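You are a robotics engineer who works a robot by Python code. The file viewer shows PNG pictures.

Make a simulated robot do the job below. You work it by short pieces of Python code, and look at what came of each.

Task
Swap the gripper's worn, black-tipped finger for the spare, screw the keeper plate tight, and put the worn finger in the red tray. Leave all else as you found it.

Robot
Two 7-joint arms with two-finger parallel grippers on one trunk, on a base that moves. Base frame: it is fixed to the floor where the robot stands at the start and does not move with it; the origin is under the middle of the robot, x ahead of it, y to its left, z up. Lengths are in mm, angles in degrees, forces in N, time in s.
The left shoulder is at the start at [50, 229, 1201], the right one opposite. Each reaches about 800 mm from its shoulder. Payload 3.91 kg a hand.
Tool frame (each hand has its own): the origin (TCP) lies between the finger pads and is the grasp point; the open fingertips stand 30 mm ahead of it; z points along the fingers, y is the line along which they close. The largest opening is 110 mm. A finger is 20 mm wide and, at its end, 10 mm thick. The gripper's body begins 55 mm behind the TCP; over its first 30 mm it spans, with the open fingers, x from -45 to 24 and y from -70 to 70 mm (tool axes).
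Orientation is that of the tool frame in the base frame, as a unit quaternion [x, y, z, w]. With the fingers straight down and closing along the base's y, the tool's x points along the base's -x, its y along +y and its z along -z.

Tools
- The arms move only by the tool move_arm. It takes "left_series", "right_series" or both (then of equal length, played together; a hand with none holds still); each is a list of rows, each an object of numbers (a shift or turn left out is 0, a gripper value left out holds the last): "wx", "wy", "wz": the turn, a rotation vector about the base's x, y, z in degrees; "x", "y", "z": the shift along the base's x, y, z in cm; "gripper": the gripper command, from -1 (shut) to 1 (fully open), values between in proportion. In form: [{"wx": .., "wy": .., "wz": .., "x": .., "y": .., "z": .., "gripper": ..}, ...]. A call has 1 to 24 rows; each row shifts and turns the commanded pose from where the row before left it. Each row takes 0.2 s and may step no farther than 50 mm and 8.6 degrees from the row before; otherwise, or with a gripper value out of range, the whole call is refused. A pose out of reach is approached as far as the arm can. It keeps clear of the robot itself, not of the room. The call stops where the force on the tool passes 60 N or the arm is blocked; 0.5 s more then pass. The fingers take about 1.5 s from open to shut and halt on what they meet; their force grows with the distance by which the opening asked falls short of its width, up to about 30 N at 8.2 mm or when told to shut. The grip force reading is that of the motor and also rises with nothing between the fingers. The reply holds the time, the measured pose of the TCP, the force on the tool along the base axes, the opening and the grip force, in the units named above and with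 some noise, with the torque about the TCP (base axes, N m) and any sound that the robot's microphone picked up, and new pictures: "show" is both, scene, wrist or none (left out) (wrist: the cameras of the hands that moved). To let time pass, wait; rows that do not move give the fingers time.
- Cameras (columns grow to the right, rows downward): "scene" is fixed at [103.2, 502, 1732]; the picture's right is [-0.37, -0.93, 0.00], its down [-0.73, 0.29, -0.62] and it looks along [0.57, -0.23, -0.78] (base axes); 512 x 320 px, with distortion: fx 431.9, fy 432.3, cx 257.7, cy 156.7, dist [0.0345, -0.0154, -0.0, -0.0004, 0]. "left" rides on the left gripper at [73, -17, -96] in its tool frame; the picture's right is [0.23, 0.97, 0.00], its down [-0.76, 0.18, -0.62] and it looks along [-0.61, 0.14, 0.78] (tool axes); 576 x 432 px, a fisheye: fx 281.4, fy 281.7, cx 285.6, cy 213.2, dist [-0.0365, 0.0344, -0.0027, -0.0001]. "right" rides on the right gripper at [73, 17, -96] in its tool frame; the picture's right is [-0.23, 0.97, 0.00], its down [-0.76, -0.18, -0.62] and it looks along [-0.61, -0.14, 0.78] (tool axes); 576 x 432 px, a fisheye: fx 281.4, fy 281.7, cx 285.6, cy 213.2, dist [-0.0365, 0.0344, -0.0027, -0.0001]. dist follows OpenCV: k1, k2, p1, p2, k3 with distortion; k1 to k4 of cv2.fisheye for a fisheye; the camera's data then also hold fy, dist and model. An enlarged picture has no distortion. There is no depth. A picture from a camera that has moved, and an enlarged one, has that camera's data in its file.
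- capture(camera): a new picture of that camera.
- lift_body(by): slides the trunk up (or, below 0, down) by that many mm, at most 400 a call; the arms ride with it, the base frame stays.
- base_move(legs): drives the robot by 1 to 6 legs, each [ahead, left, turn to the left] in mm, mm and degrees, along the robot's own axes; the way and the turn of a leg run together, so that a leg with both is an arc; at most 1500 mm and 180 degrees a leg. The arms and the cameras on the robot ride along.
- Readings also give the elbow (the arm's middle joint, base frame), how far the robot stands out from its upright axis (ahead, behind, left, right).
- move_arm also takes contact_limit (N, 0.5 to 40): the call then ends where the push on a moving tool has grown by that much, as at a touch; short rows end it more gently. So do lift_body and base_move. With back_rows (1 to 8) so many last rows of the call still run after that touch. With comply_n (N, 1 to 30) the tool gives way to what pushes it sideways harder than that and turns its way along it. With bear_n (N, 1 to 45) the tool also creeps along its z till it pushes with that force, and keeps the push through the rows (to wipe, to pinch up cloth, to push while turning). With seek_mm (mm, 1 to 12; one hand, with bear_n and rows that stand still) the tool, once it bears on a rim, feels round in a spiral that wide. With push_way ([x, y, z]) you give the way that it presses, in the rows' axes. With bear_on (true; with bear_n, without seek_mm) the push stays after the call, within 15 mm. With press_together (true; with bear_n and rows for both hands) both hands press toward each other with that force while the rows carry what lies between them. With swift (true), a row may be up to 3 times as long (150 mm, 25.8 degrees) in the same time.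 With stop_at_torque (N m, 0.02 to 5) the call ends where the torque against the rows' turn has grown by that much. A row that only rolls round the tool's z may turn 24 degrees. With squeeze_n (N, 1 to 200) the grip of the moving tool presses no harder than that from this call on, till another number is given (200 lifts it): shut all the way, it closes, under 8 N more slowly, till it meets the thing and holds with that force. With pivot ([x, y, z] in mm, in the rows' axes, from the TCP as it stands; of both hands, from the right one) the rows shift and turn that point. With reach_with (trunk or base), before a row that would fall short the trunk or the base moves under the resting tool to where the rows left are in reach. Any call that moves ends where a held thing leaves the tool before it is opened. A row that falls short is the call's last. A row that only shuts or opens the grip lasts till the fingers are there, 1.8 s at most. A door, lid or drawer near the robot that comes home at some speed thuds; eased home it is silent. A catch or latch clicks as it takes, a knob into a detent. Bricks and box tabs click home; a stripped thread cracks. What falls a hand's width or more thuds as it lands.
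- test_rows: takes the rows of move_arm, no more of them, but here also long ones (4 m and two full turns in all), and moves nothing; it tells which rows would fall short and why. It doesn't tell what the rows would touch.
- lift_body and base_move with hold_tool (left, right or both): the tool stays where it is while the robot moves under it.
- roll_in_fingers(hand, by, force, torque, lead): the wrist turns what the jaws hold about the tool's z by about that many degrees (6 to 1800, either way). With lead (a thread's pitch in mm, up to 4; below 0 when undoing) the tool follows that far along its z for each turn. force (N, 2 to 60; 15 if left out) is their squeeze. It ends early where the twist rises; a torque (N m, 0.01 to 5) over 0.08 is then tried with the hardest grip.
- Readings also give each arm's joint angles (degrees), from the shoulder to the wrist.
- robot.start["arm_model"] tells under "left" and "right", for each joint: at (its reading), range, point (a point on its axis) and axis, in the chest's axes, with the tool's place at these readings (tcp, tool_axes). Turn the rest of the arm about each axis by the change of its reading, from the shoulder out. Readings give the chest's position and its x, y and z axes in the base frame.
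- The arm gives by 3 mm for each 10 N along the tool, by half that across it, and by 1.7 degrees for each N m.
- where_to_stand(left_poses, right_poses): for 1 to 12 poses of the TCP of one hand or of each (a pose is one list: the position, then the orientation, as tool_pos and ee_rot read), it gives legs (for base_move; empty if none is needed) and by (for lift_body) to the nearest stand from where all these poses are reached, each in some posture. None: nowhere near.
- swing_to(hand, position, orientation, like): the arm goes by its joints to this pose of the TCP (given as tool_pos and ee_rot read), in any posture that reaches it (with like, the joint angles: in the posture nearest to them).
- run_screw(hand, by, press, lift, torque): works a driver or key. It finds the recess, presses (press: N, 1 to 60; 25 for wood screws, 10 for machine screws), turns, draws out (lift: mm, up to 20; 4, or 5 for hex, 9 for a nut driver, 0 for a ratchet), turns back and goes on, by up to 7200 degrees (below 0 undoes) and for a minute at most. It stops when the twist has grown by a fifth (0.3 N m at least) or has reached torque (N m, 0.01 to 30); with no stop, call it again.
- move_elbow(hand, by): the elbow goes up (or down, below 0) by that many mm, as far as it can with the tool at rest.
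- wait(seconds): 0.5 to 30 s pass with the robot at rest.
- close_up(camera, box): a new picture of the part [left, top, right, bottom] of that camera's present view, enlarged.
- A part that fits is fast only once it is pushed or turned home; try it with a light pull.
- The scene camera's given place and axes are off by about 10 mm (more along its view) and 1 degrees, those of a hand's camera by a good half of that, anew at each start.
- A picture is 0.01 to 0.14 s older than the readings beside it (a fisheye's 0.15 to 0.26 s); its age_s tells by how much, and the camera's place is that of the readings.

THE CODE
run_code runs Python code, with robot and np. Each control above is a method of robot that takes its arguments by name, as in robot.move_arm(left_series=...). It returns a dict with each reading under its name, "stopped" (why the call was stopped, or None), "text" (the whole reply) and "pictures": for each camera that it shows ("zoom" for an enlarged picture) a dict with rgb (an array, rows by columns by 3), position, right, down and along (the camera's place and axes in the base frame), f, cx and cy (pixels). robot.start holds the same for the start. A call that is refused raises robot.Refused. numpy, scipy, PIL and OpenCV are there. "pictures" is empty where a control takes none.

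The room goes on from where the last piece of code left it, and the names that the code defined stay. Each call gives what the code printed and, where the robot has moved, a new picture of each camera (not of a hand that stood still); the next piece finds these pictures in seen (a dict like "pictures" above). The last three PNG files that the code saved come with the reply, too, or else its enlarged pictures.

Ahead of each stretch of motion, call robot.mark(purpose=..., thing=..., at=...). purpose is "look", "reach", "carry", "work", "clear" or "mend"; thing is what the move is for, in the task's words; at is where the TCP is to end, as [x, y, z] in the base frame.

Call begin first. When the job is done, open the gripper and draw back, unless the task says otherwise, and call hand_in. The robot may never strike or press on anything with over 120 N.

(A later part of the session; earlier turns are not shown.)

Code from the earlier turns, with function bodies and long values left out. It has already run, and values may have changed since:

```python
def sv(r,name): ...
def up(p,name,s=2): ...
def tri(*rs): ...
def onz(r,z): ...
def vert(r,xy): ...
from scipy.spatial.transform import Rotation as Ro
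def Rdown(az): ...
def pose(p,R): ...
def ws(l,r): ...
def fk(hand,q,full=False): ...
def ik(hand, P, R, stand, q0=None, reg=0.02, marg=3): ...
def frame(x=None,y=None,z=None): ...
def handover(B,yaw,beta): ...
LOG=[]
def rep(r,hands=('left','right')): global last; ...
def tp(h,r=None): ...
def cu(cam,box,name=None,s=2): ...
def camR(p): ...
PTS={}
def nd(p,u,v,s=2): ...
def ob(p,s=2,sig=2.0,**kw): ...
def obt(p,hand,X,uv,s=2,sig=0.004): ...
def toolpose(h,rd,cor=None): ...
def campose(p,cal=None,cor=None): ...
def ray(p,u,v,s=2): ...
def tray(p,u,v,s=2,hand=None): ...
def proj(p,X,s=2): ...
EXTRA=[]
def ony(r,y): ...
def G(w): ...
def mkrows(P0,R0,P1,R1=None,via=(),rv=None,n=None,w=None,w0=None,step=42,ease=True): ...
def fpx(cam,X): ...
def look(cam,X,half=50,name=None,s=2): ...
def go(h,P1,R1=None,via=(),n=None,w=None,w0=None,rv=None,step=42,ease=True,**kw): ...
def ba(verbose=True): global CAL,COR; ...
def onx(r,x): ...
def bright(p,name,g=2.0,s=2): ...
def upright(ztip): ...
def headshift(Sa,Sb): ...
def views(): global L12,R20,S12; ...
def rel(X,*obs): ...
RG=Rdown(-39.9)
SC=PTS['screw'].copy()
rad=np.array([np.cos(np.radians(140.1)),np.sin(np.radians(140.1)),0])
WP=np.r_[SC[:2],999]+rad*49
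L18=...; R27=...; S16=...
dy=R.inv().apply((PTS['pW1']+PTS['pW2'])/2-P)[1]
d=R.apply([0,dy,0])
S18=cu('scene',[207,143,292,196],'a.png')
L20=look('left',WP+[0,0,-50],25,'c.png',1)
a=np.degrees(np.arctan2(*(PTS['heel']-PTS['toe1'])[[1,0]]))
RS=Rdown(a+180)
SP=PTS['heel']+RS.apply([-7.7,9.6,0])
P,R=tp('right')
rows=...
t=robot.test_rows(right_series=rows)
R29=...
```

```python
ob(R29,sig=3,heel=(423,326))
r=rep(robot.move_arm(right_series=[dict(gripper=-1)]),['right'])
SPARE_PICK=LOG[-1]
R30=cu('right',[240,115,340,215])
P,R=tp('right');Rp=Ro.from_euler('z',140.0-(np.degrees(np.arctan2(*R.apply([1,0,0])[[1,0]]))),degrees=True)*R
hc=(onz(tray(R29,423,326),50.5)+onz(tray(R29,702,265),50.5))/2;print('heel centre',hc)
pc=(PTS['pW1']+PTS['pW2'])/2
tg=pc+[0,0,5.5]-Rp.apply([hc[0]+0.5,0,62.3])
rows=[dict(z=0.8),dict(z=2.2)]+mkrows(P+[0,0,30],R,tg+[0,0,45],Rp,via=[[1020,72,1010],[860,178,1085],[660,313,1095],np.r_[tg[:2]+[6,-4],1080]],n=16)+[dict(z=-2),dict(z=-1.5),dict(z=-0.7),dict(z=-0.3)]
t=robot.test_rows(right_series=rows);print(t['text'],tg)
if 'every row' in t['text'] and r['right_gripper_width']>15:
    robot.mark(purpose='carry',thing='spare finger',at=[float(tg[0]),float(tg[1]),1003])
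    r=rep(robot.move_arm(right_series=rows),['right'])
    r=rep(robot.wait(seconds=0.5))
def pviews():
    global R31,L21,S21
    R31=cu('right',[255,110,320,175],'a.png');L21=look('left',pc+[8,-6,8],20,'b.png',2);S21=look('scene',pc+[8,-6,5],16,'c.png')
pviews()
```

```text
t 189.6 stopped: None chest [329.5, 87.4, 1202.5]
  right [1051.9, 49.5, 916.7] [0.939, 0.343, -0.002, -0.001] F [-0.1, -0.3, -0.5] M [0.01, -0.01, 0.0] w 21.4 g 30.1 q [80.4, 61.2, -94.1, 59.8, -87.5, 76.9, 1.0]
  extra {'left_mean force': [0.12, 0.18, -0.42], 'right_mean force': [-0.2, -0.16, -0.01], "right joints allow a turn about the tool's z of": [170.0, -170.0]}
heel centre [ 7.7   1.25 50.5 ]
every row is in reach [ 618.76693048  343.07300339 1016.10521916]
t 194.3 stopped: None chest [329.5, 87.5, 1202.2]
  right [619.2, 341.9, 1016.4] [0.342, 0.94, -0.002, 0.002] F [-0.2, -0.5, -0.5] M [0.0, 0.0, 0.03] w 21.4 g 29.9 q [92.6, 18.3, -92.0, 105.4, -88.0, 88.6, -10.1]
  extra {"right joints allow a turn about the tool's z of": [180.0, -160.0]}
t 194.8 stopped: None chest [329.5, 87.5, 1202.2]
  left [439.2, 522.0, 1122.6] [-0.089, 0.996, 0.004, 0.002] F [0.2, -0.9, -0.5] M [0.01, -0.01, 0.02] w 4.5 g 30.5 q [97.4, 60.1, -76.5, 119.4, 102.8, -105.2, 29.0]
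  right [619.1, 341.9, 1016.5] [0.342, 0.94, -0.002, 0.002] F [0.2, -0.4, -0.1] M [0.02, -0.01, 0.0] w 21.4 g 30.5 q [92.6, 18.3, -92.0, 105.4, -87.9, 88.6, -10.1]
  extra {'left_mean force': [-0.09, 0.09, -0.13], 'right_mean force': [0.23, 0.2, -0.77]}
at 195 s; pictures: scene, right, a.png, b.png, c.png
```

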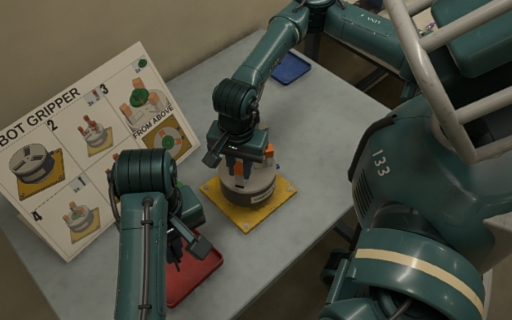

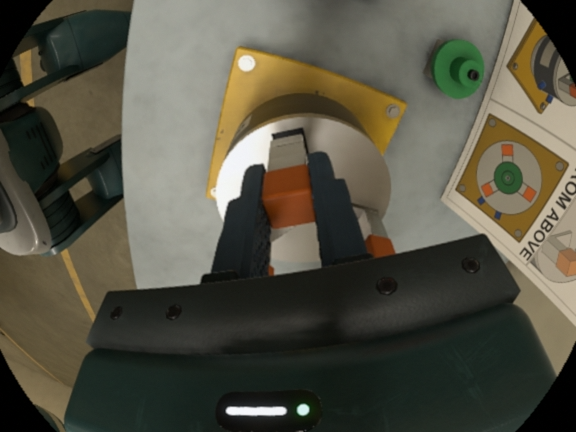

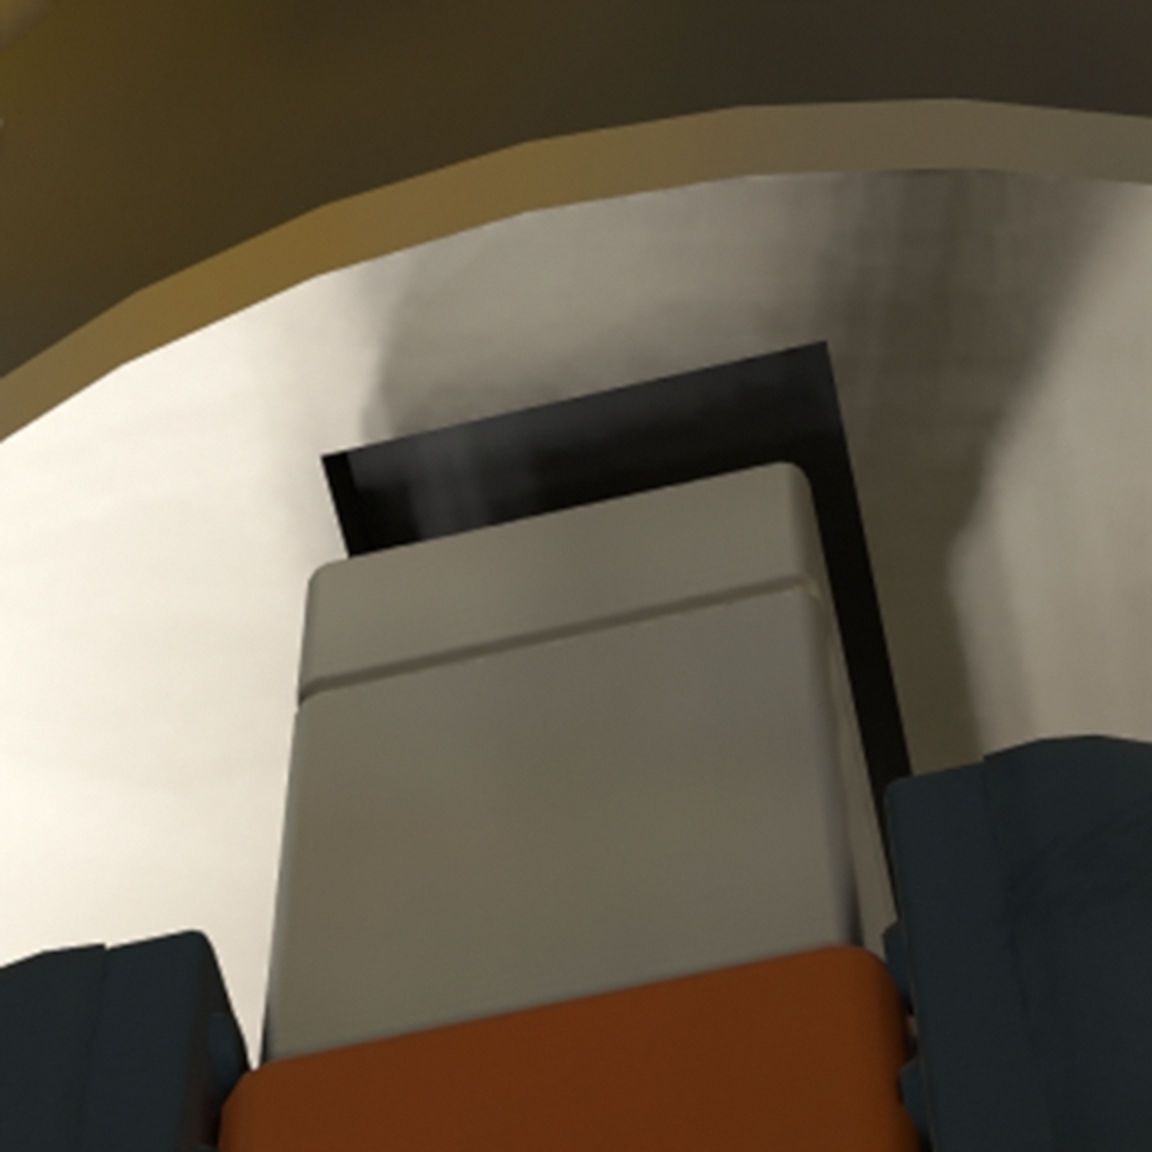

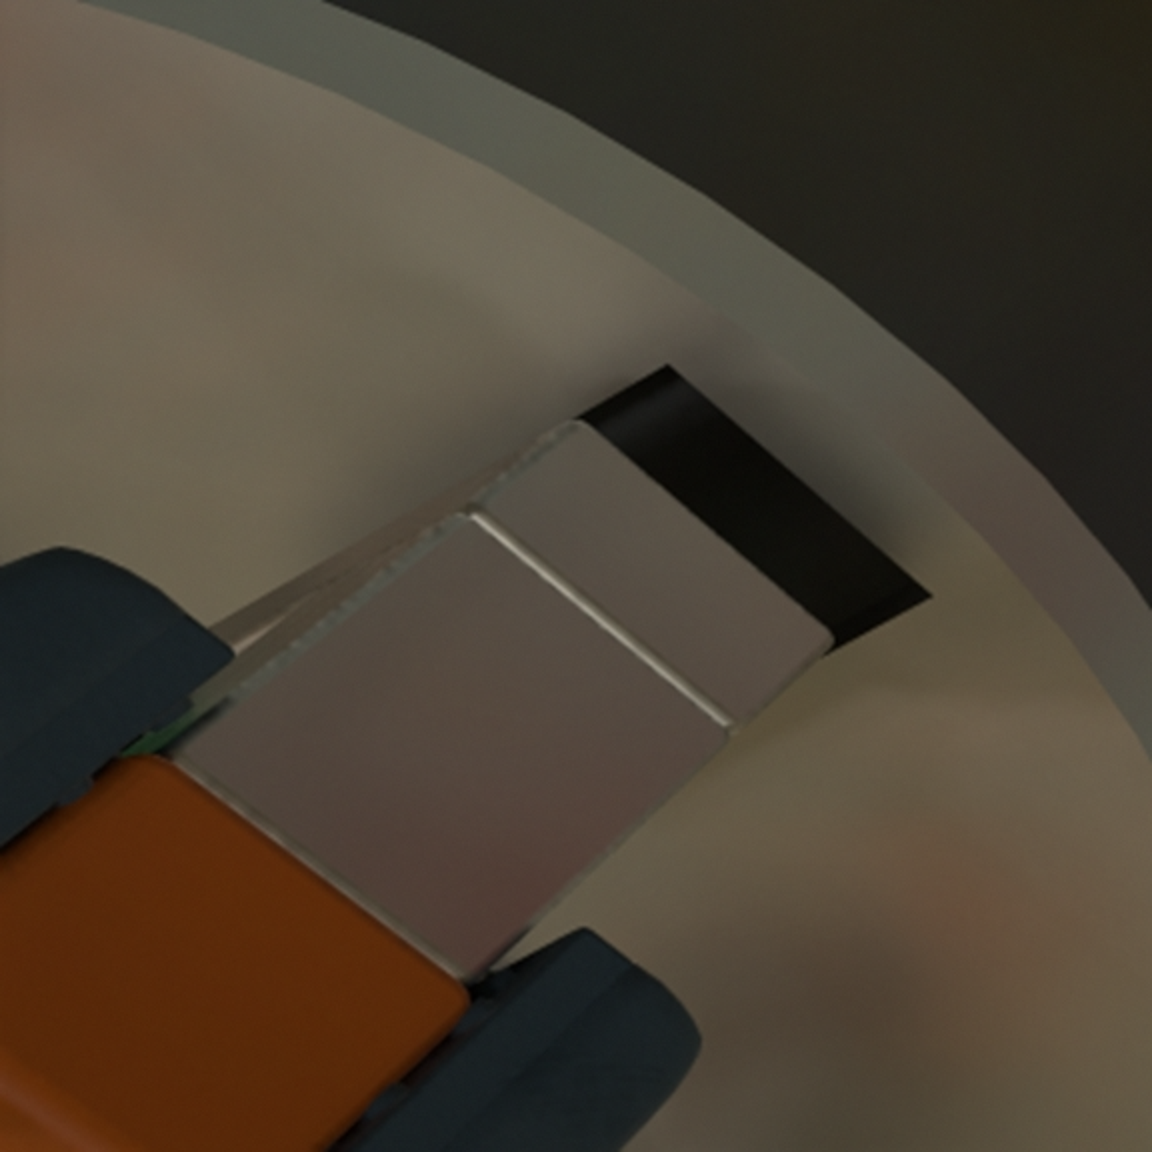

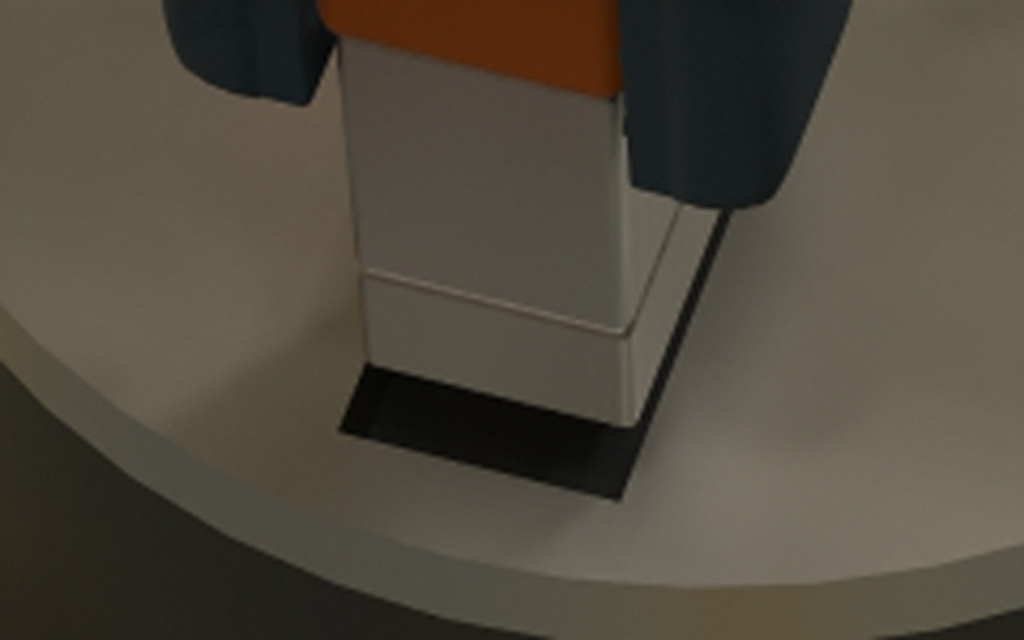

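```python
tan=np.array([rad[1],-rad[0],0])
def heeloff(*obs,r=0.9):
    A=np.zeros((3,3));b=np.zeros(3);rs=[]
    for p,s,ref,uv in obs:
        d0=sum(ray(p,*q,s)[1] for q in ref);d0/=np.linalg.norm(d0);d1=sum(ray(p,*q,s)[1] for q in uv);d1/=np.linalg.norm(d1)
        o=campose(p)[0];o=pc-d0*((pc-o)@d0)
        n=np.cross(d1,tan);n/=np.linalg.norm(n);n*=np.sign(n[2]);o=o+n*r
        rs.append((o,d1));M=np.eye(3)-np.outer(d1,d1);A+=M;b+=M@o
    x=np.linalg.solve(A,b);e=[round(float(np.linalg.norm(np.cross(x-o,d))),2) for o,d in rs];x=x-pc
    return np.array([x@rad+r,x@tan,x[2]-r]).round(2),e
o1=(R31,2,[(321,456),(827,340)],[(309,566),(805,455)]);o2=(L21,2,[(668,364),(934,596)],[(581,417),(837,640)]);o3=(S21,2,[(338,431),(621,501)],[(367,363),(635,430)])
print(heeloff(o1,o2,o3),heeloff(o1,o2),heeloff(o2,o3),heeloff(o1,o3))
def edgeaz(p,a,b,z,s=2):
    A=ray(p,*a,s);B=ray(p,*b,s);f=lambda r:r[0]+r[1]*(z-r[0][2])/r[1][2];d=f(B)-f(A);return round(float(np.degrees(np.arctan2(d[1],d[0]))),2)
print(edgeaz(R31,(321,456),(827,340),948.3),edgeaz(R31,(351,557),(775,462),954))
print(edgeaz(S21,(621,501),(733,212),948.3),edgeaz(S21,(637,421),(721,212),954))
P,R=toolpose('right',last);print(R.apply([0,1,0]),tan)
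print(onz(tray(R30,0,0),50),onz(tray(R31,557,510.5),62.3),onz(tray(R31,574,398),68.2))
```

```text
(array([-1.57, -1.17,  6.29]), [0.13, 0.1, 0.14]) (array([-1.43, -1.1 ,  6.52]), [0.07, 0.07]) (array([-1.51, -1.25,  6.41]), [0.1, 0.1]) (array([-1.78, -1.15,  5.78]), [0.09, 0.09])
50.19 50.11
-39.93 -40.52
[ 0.64260043  0.76619773 -0.00239063] [0.64144963 0.76716515 0.        ]
[ 32.2 -20.4  50. ] [ 7.7 -0.1 62.3] [ 9.7  1.1 68.2]
at 195 s; pictures: none, as the robot has not moved
```

```python
def nudge(h,d,n=2,**kw):
    d=np.array(d,float)/10/n
    return rep(robot.move_arm(**{h+'_series':[dict(x=float(d[0]),y=float(d[1]),z=float(d[2]))]*n+[dict(z=0)]*3},**kw),[h])
r=nudge('right',rad*1.3+tan*1.15+[0,0,-4.3])
pviews()
```

```text
t 195.9 stopped: None chest [329.5, 87.4, 1202.2]
  right [619.0, 344.2, 1011.8] [0.342, 0.94, -0.002, 0.002] F [-0.1, -0.3, -1.3] M [0.01, 0.0, 0.0] w 21.4 g 30.2 q [92.1, 17.9, -92.4, 105.0, -88.5, 88.2, -10.2]
  extra {'left_mean force': [-0.13, 0.0, -0.07], 'right_mean force': [0.01, 0.24, -0.27], "right joints allow a turn about the tool's z of": [180.0, -160.0]}
at 196 s; pictures: scene, right, a.png, b.png, c.png
```

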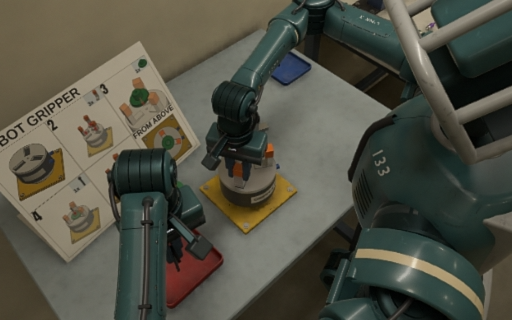

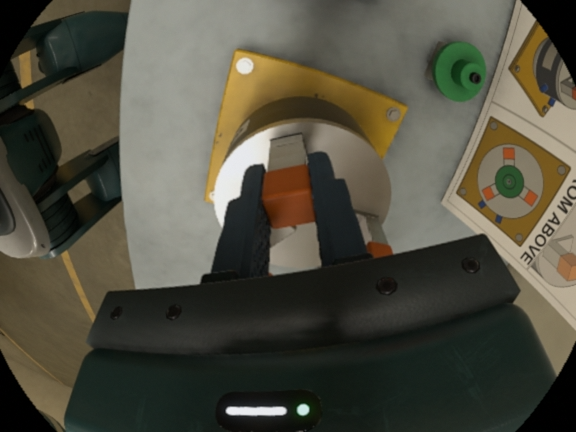

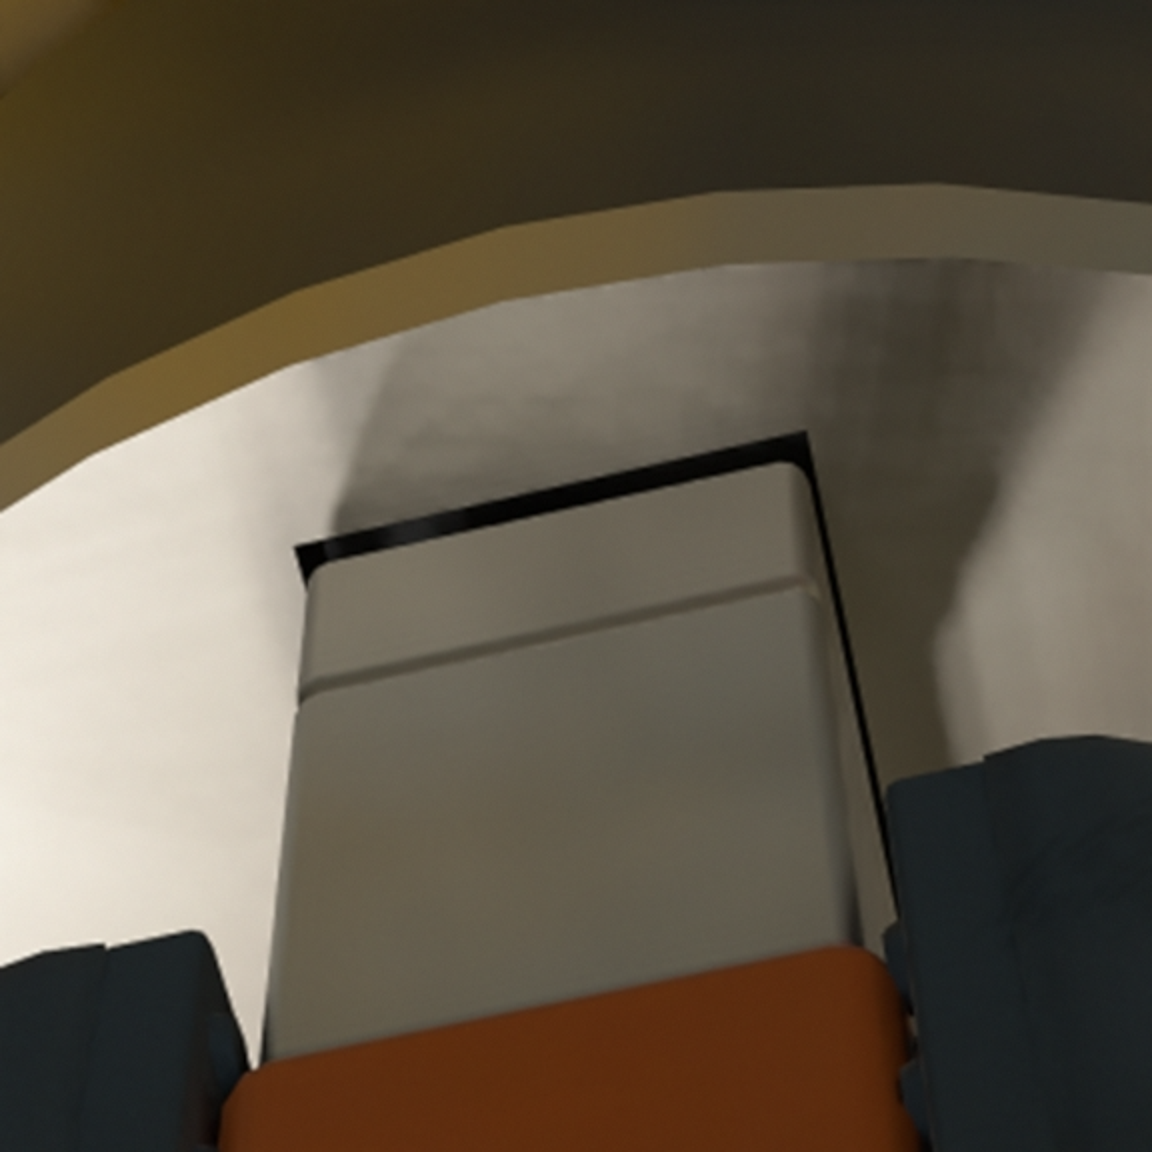

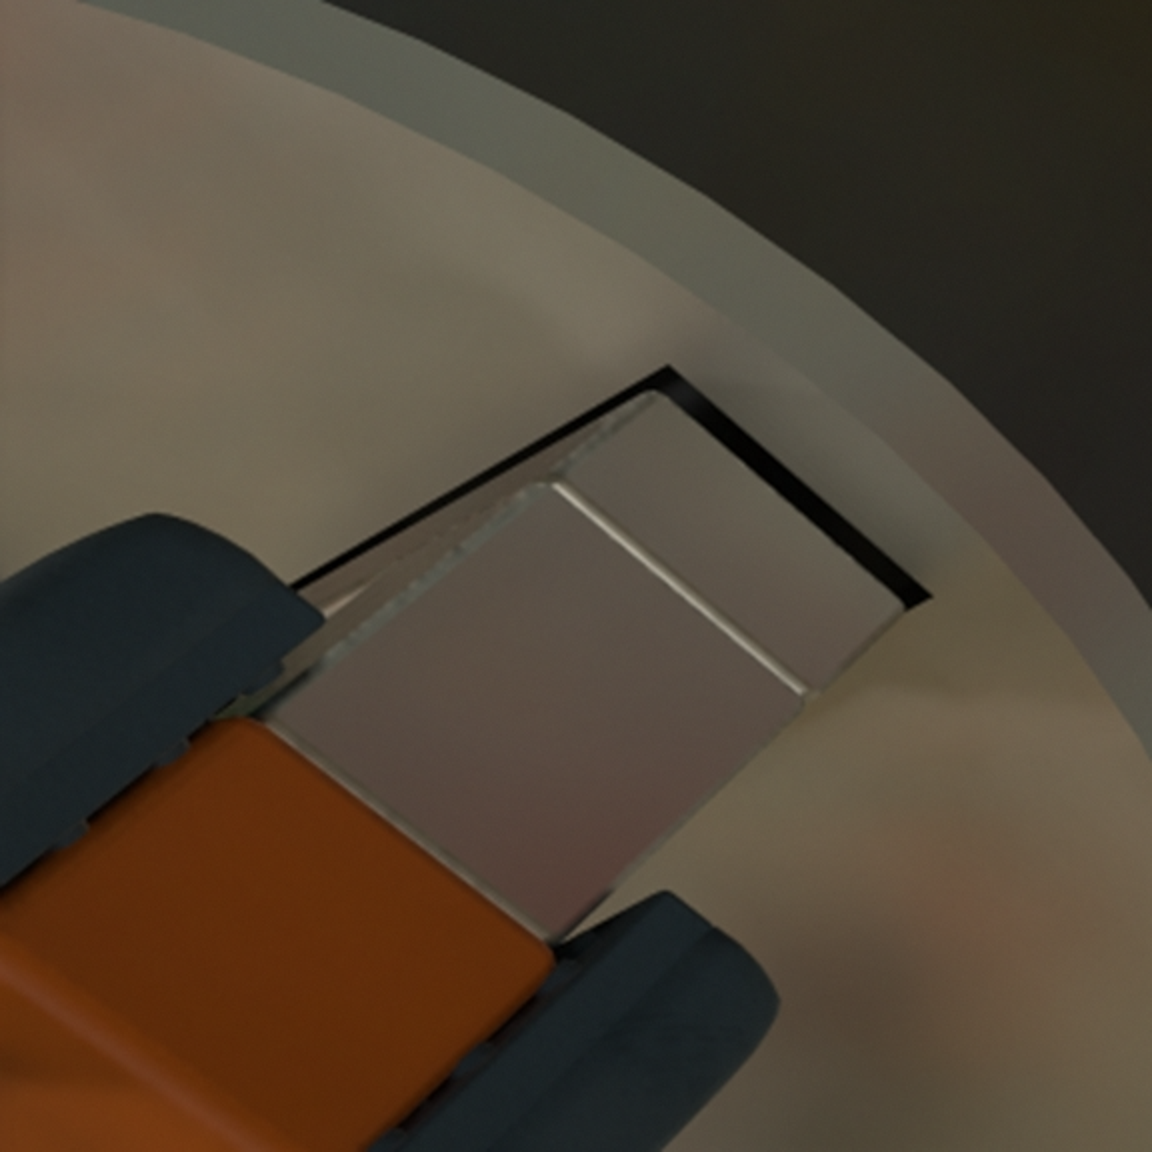

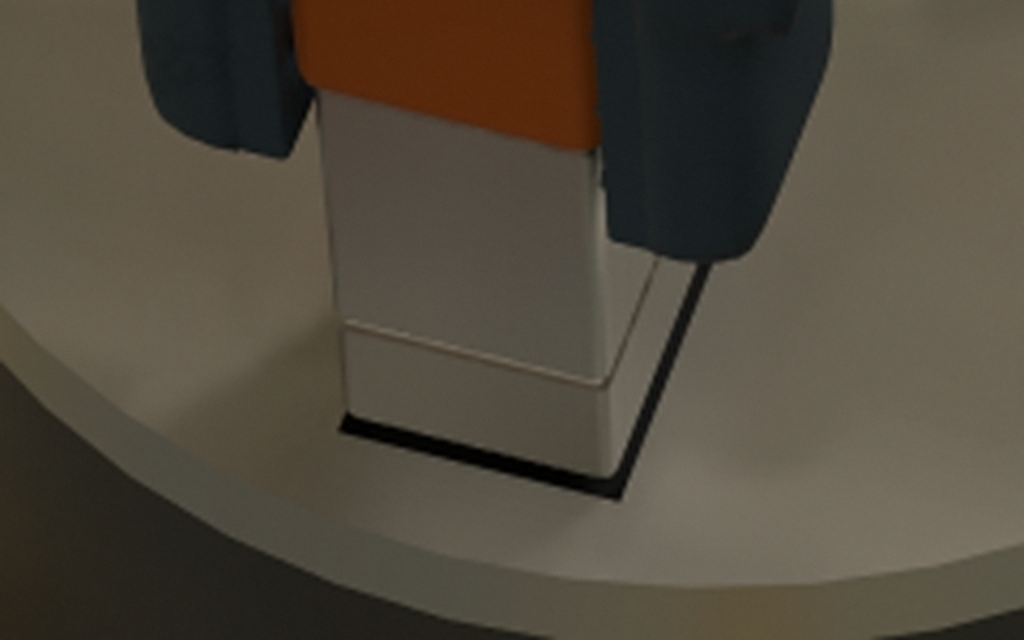

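```python
o1=(R31,2,[(294,547),(808,431)],[(309,566),(805,455)]);o2=(L21,2,[(668,364),(934,596)],[(654,386),(908,606)]);o3=(S21,2,[(338,431),(621,501)],[(346,413),(613,480)])
o,e=heeloff(o1,o2,o3);print(o,e)
d=(rad*(-0.22-o[0])-tan*o[1])/10
robot.mark(purpose='work',thing='spare finger',at=[619,344,1002])
r=rep(robot.move_arm(right_series=[dict(x=float(d[0]),y=float(d[1]),z=-0.08)]+[dict(z=-0.1)]*2+[dict(z=-0.15)]*8,contact_limit=8),['right'])
pviews()
```

```text
[-0.11  0.07  1.52] [0.19, 0.11, 0.09]
t 198.7 stopped: stopped in row 11 (right hand): the force on the tool changed by as much as was asked; the commanded pose now lies on the row's line, as far along as the tool got chest [328.7, 87.3, 1202.8]
  right [618.3, 343.0, 1001.9] [0.342, 0.94, -0.002, 0.002] F [0.0, -0.6, 0.7] M [0.01, -0.02, 0.0] w 21.4 g 29.9 q [91.2, 17.8, -93.2, 104.8, -89.6, 87.5, -10.2]
  extra {"right joints allow a turn about the tool's z of": [180.0, -160.0], 'stopped in row 11 (right hand)': "the force on the tool changed by as much as was asked; the commanded pose now lies on the row's line, as far along as the tool got"}
at 199 s; pictures: scene, right, a.png, b.png, c.png
```

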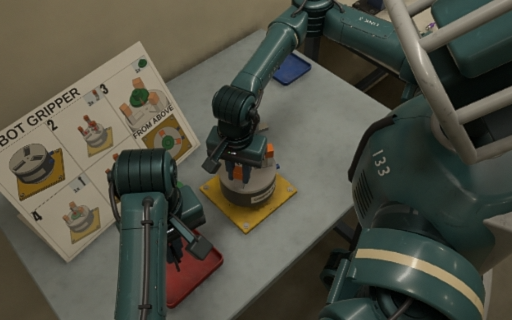

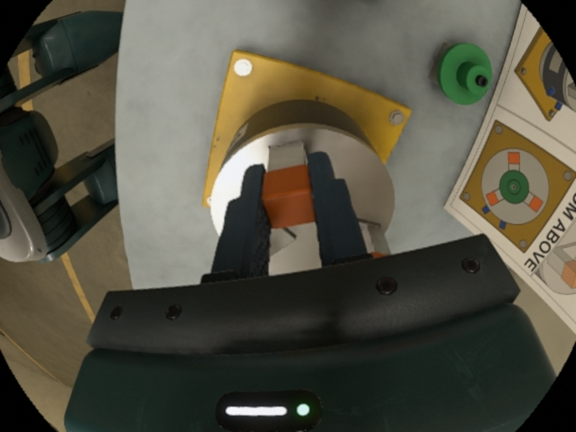

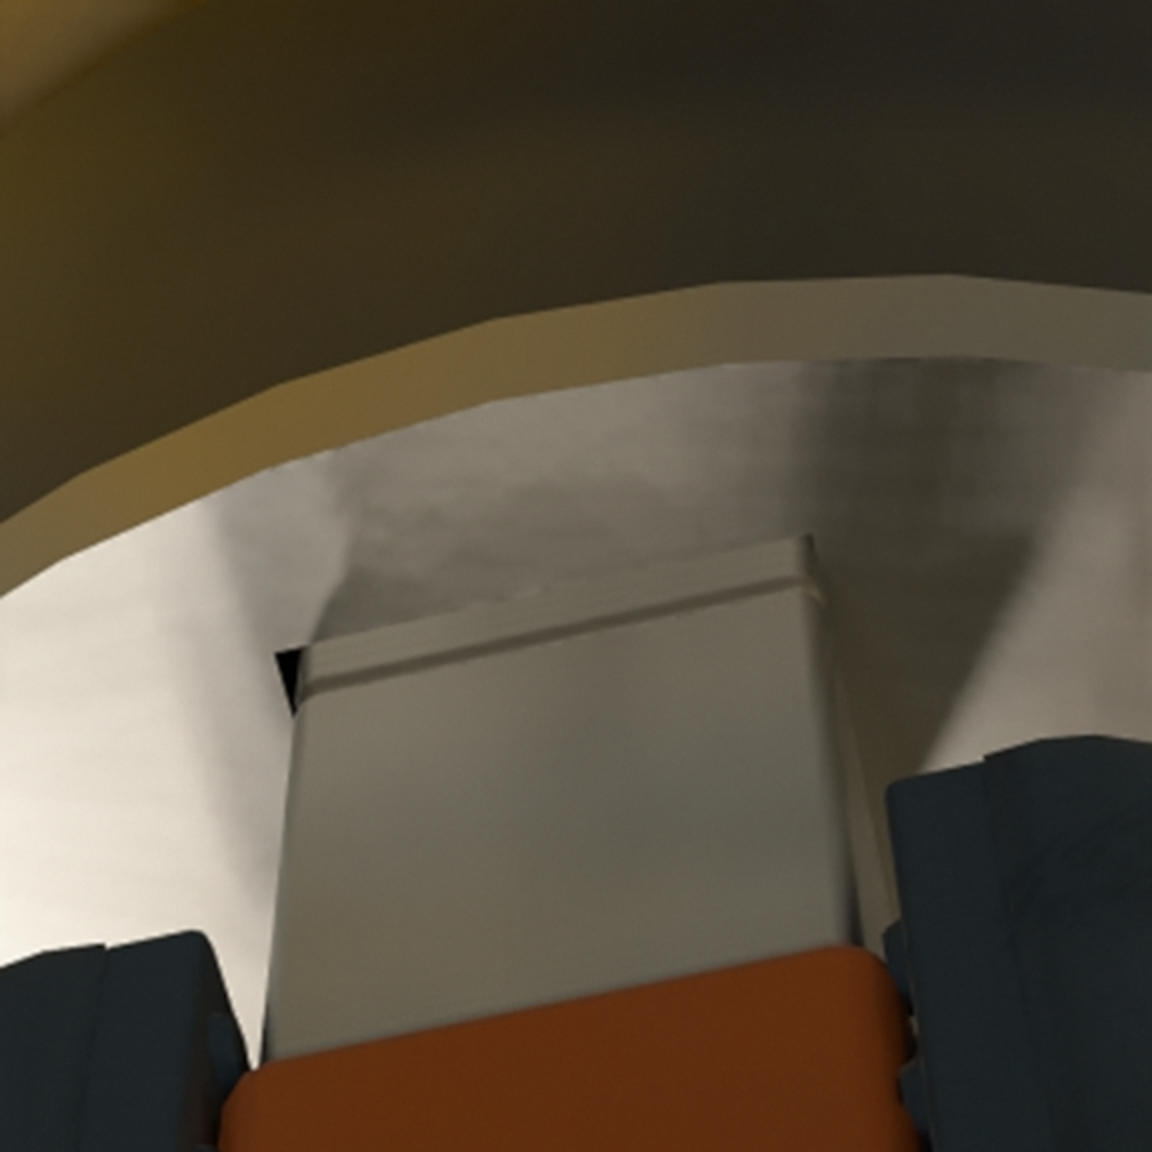

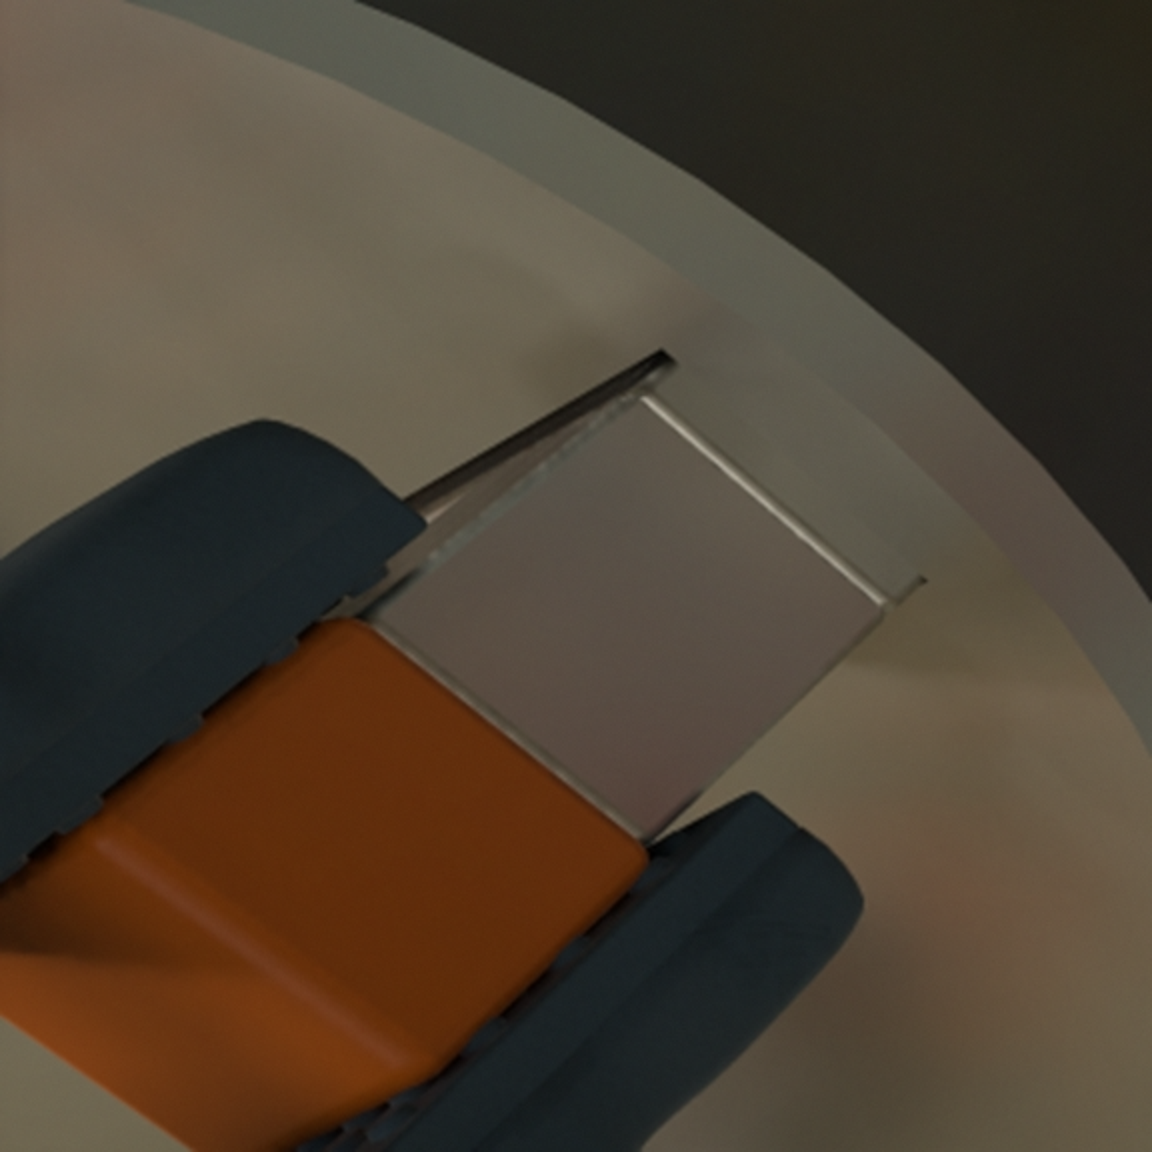

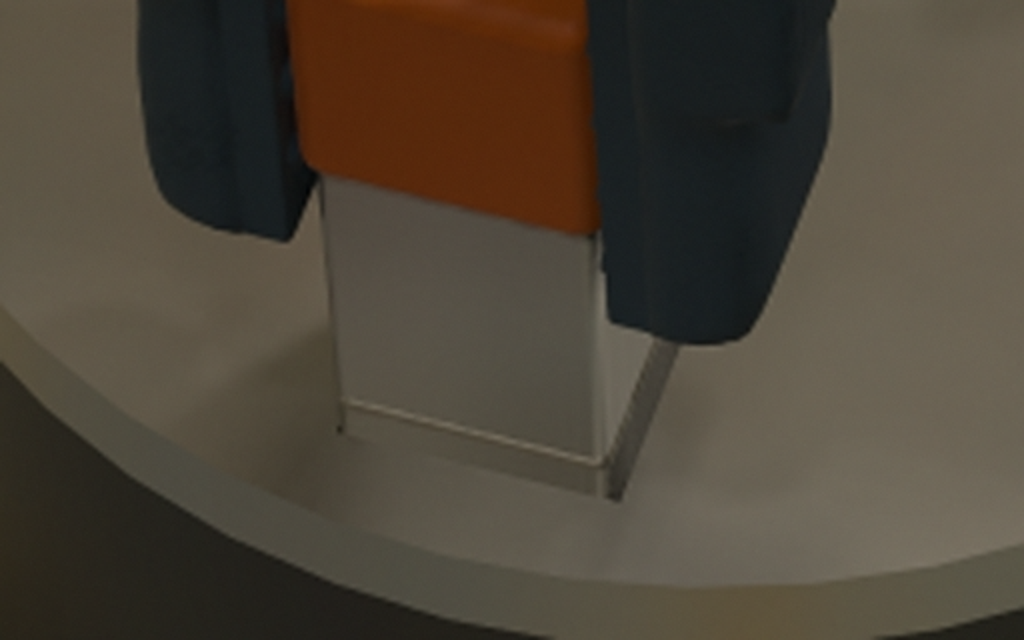

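```python
robot.mark(purpose='clear',thing='spare finger',at=[618,343,1045])
r=rep(robot.move_arm(right_series=[dict(gripper=G(38))]),['right'])
P,R=tp('right');PP=np.array([712.5,480.3,912.5])
rows=[dict(z=1.2),dict(z=2.4)]+mkrows(P+[0,0,36],R,PP+[0,0,32],Rdown(0),via=[[632,362,1056],[688,445,1030],[710,477,975]],n=9)+[dict(z=-1.6),dict(z=-1.1),dict(z=-0.5),dict(z=0)]
t=robot.test_rows(right_series=rows);print(t['text'])
if 'every row' in t['text']:
    robot.mark(purpose='reach',thing='keeper plate',at=[float(x) for x in PP])
    r=rep(robot.move_arm(right_series=rows),['right'])
    R32=cu('right',[220,100,360,240],'a.png',1);S22=cu('scene',[207,138,292,191],'c.png');L22=look('left',SC+[0,0,-25],42,'b.png')
```

```text
t 199.5 stopped: None chest [328.8, 87.4, 1202.9]
  right [618.1, 344.0, 1002.4] [0.342, 0.94, -0.002, 0.002] F [-0.1, 0.8, -1.4] M [-0.02, -0.01, 0.01] w 38.3 g 0.1 q [91.2, 17.6, -93.2, 104.8, -89.6, 87.4, -10.1]
  extra {'left_mean force': [-0.21, -0.12, -0.54], 'right_mean force': [0.36, -0.39, -0.02], "right joints allow a turn about the tool's z of": [180.0, -160.0]}
every row is in reach
t 202.7 stopped: None chest [328.8, 87.5, 1202.9]
  right [712.1, 480.6, 912.6] [0.0, 1.0, 0.002, -0.001] F [0.1, -0.9, 0.5] M [0.04, -0.02, -0.02] w 38.3 g 0.0 q [81.2, -2.3, -95.5, 50.3, -93.4, 80.2, -84.1]
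  extra {"right joints allow a turn about the tool's z of": [250.0, -80.0]}
at 203 s; pictures: scene, right, a.png, c.png, b.png
```

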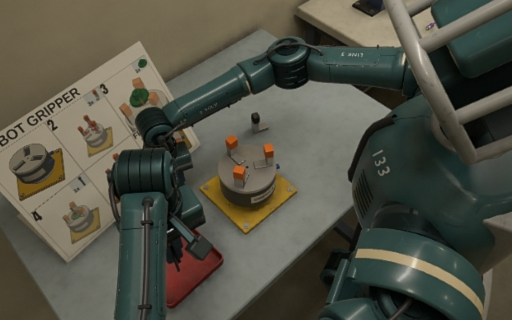

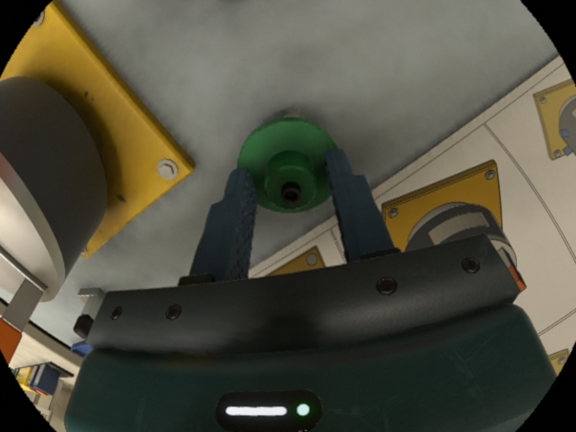

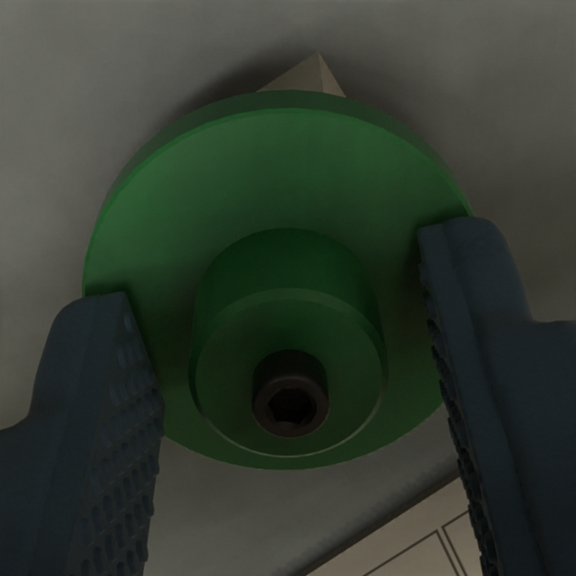

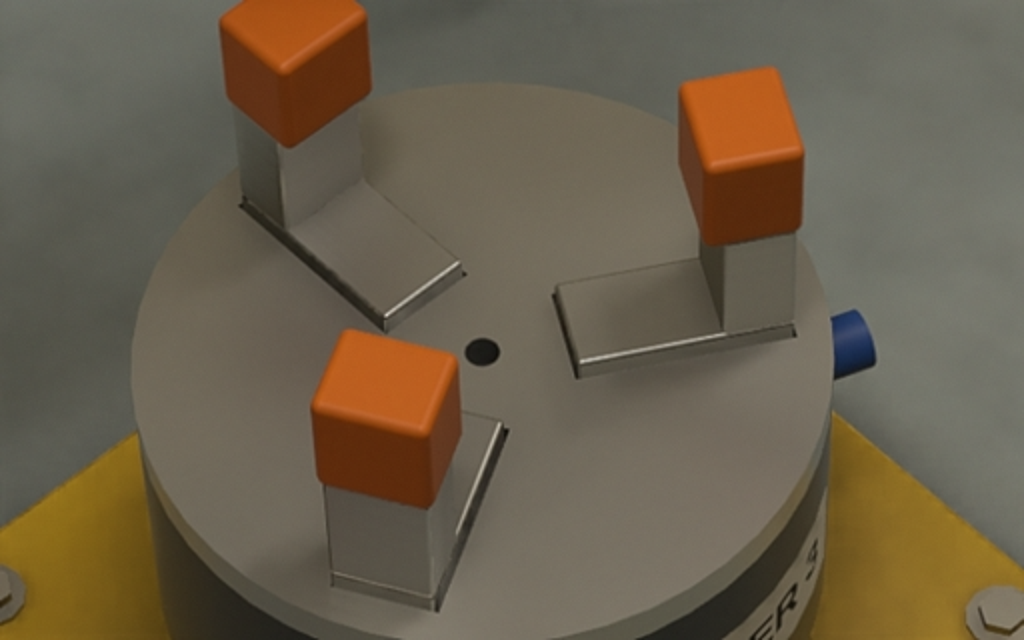

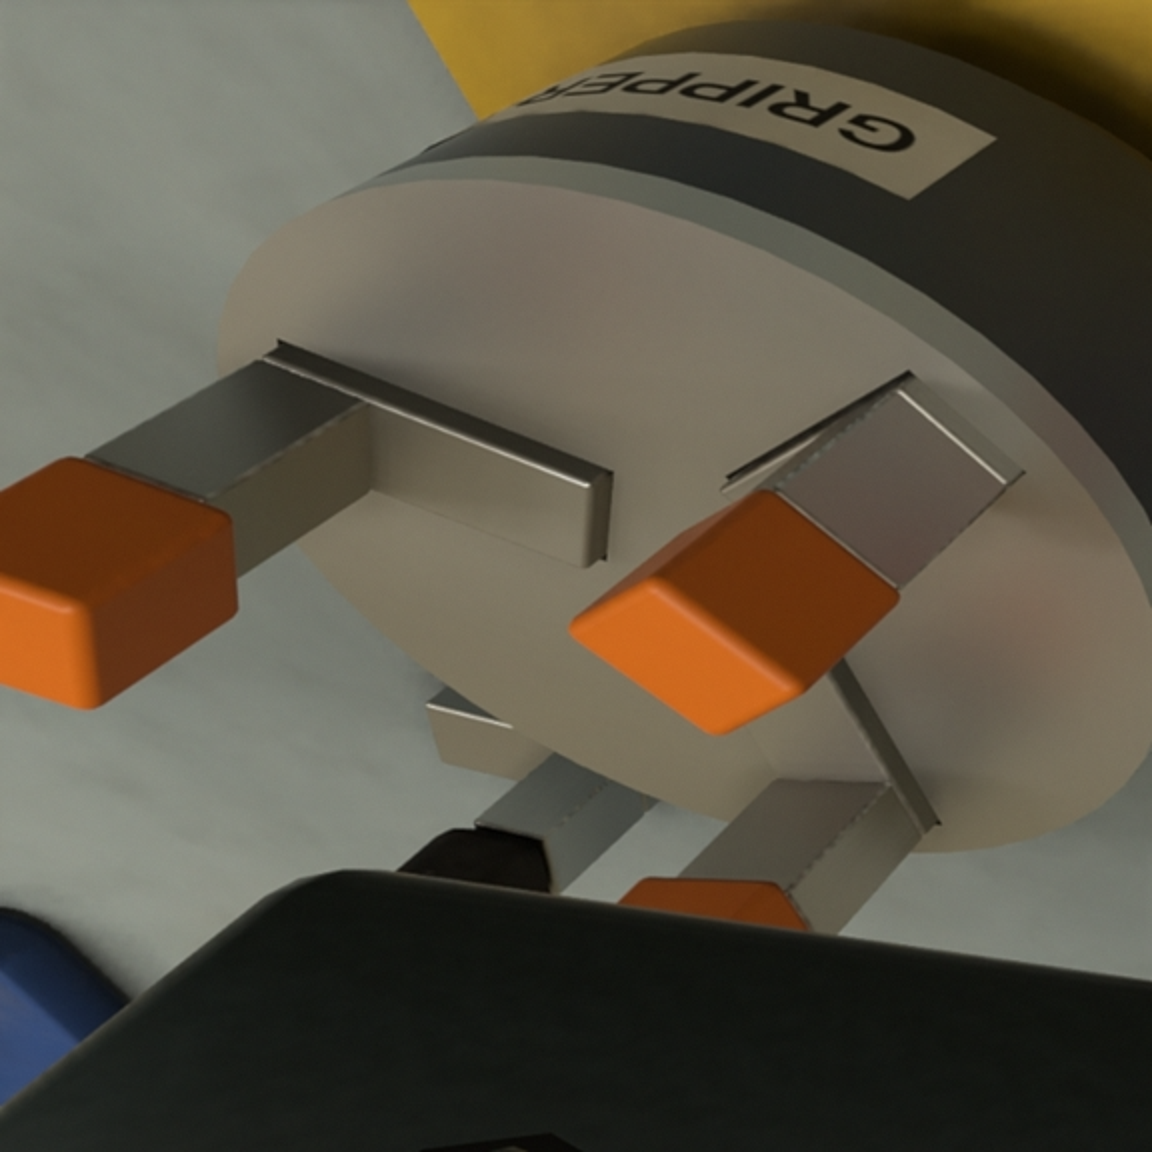

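```python
print('head in tool',onz(tray(R32,290.5,406,1),8.5))
r=rep(robot.move_arm(right_series=[dict(gripper=-1)]),['right'])
P,R=tp('right');SC=PTS['screw'].copy()
hd=onz(tray(R32,290.5,406,1),8.5);tg=np.r_[SC[:2],1000.5]-RG.apply([hd[0],0,0])
rows=[dict(z=0.8),dict(z=2.0)]+mkrows(P+[0,0,28],R,tg+[0,0,48],RG,via=[[708,468,1000],[688,410,1062],[664,333,1074],np.r_[tg[:2]+[.5,1.5],1062]],n=11)+[dict(z=-2),dict(z=-1.6),dict(z=-0.9),dict(z=-0.3)]+[dict(z=0)]*3
t=robot.test_rows(right_series=rows);print(t['text'],tg)
if 'every row' in t['text'] and r['right_gripper_width']>20:
    robot.mark(purpose='carry',thing='keeper plate',at=[float(tg[0]),float(tg[1]),991.5])
    r=rep(robot.move_arm(right_series=rows),['right'])
def cviews():
    global R33,L23,S23
    R33=cu('right',[180,50,400,270],'a.png');L23=look('left',SC+[0,0,-15],50,'b.png');S23=look('scene',SC+[0,0,0],35,'c.png')
cviews()
```

```text
head in tool [0.5 0.5 8.5]
t 203.5 stopped: None chest [328.8, 87.4, 1202.9]
  right [712.1, 480.6, 912.6] [0.0, 1.0, 0.002, -0.001] F [0.0, -1.3, -0.3] M [0.05, -0.01, 0.04] w 25.1 g 30.1 q [81.2, -2.3, -95.5, 50.3, -93.4, 80.2, -84.1]
  extra {'left_mean force': [-0.09, -0.05, -0.64], 'right_mean force': [0.01, -0.22, 0.17], "right joints allow a turn about the tool's z of": [250.0, -80.0]}
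every row is in reach [ 657.25788069  310.50373274 1000.5       ]
t 207.6 stopped: None chest [328.8, 87.4, 1203.2]
  right [657.5, 310.5, 1001.6] [0.342, 0.94, -0.002, -0.001] F [0.3, -0.8, -1.4] M [0.02, -0.02, -0.04] w 25.0 g 30.0 q [90.6, 27.6, -92.8, 110.1, -90.2, 87.4, -14.8]
  extra {'left_mean force': [0.44, 0.36, -0.43], 'right_mean force': [0.2, 0.35, -0.93], "right joints allow a turn about the tool's z of": [180.0, -150.0]}
at 208 s; pictures: scene, right, a.png, b.png, c.png
```

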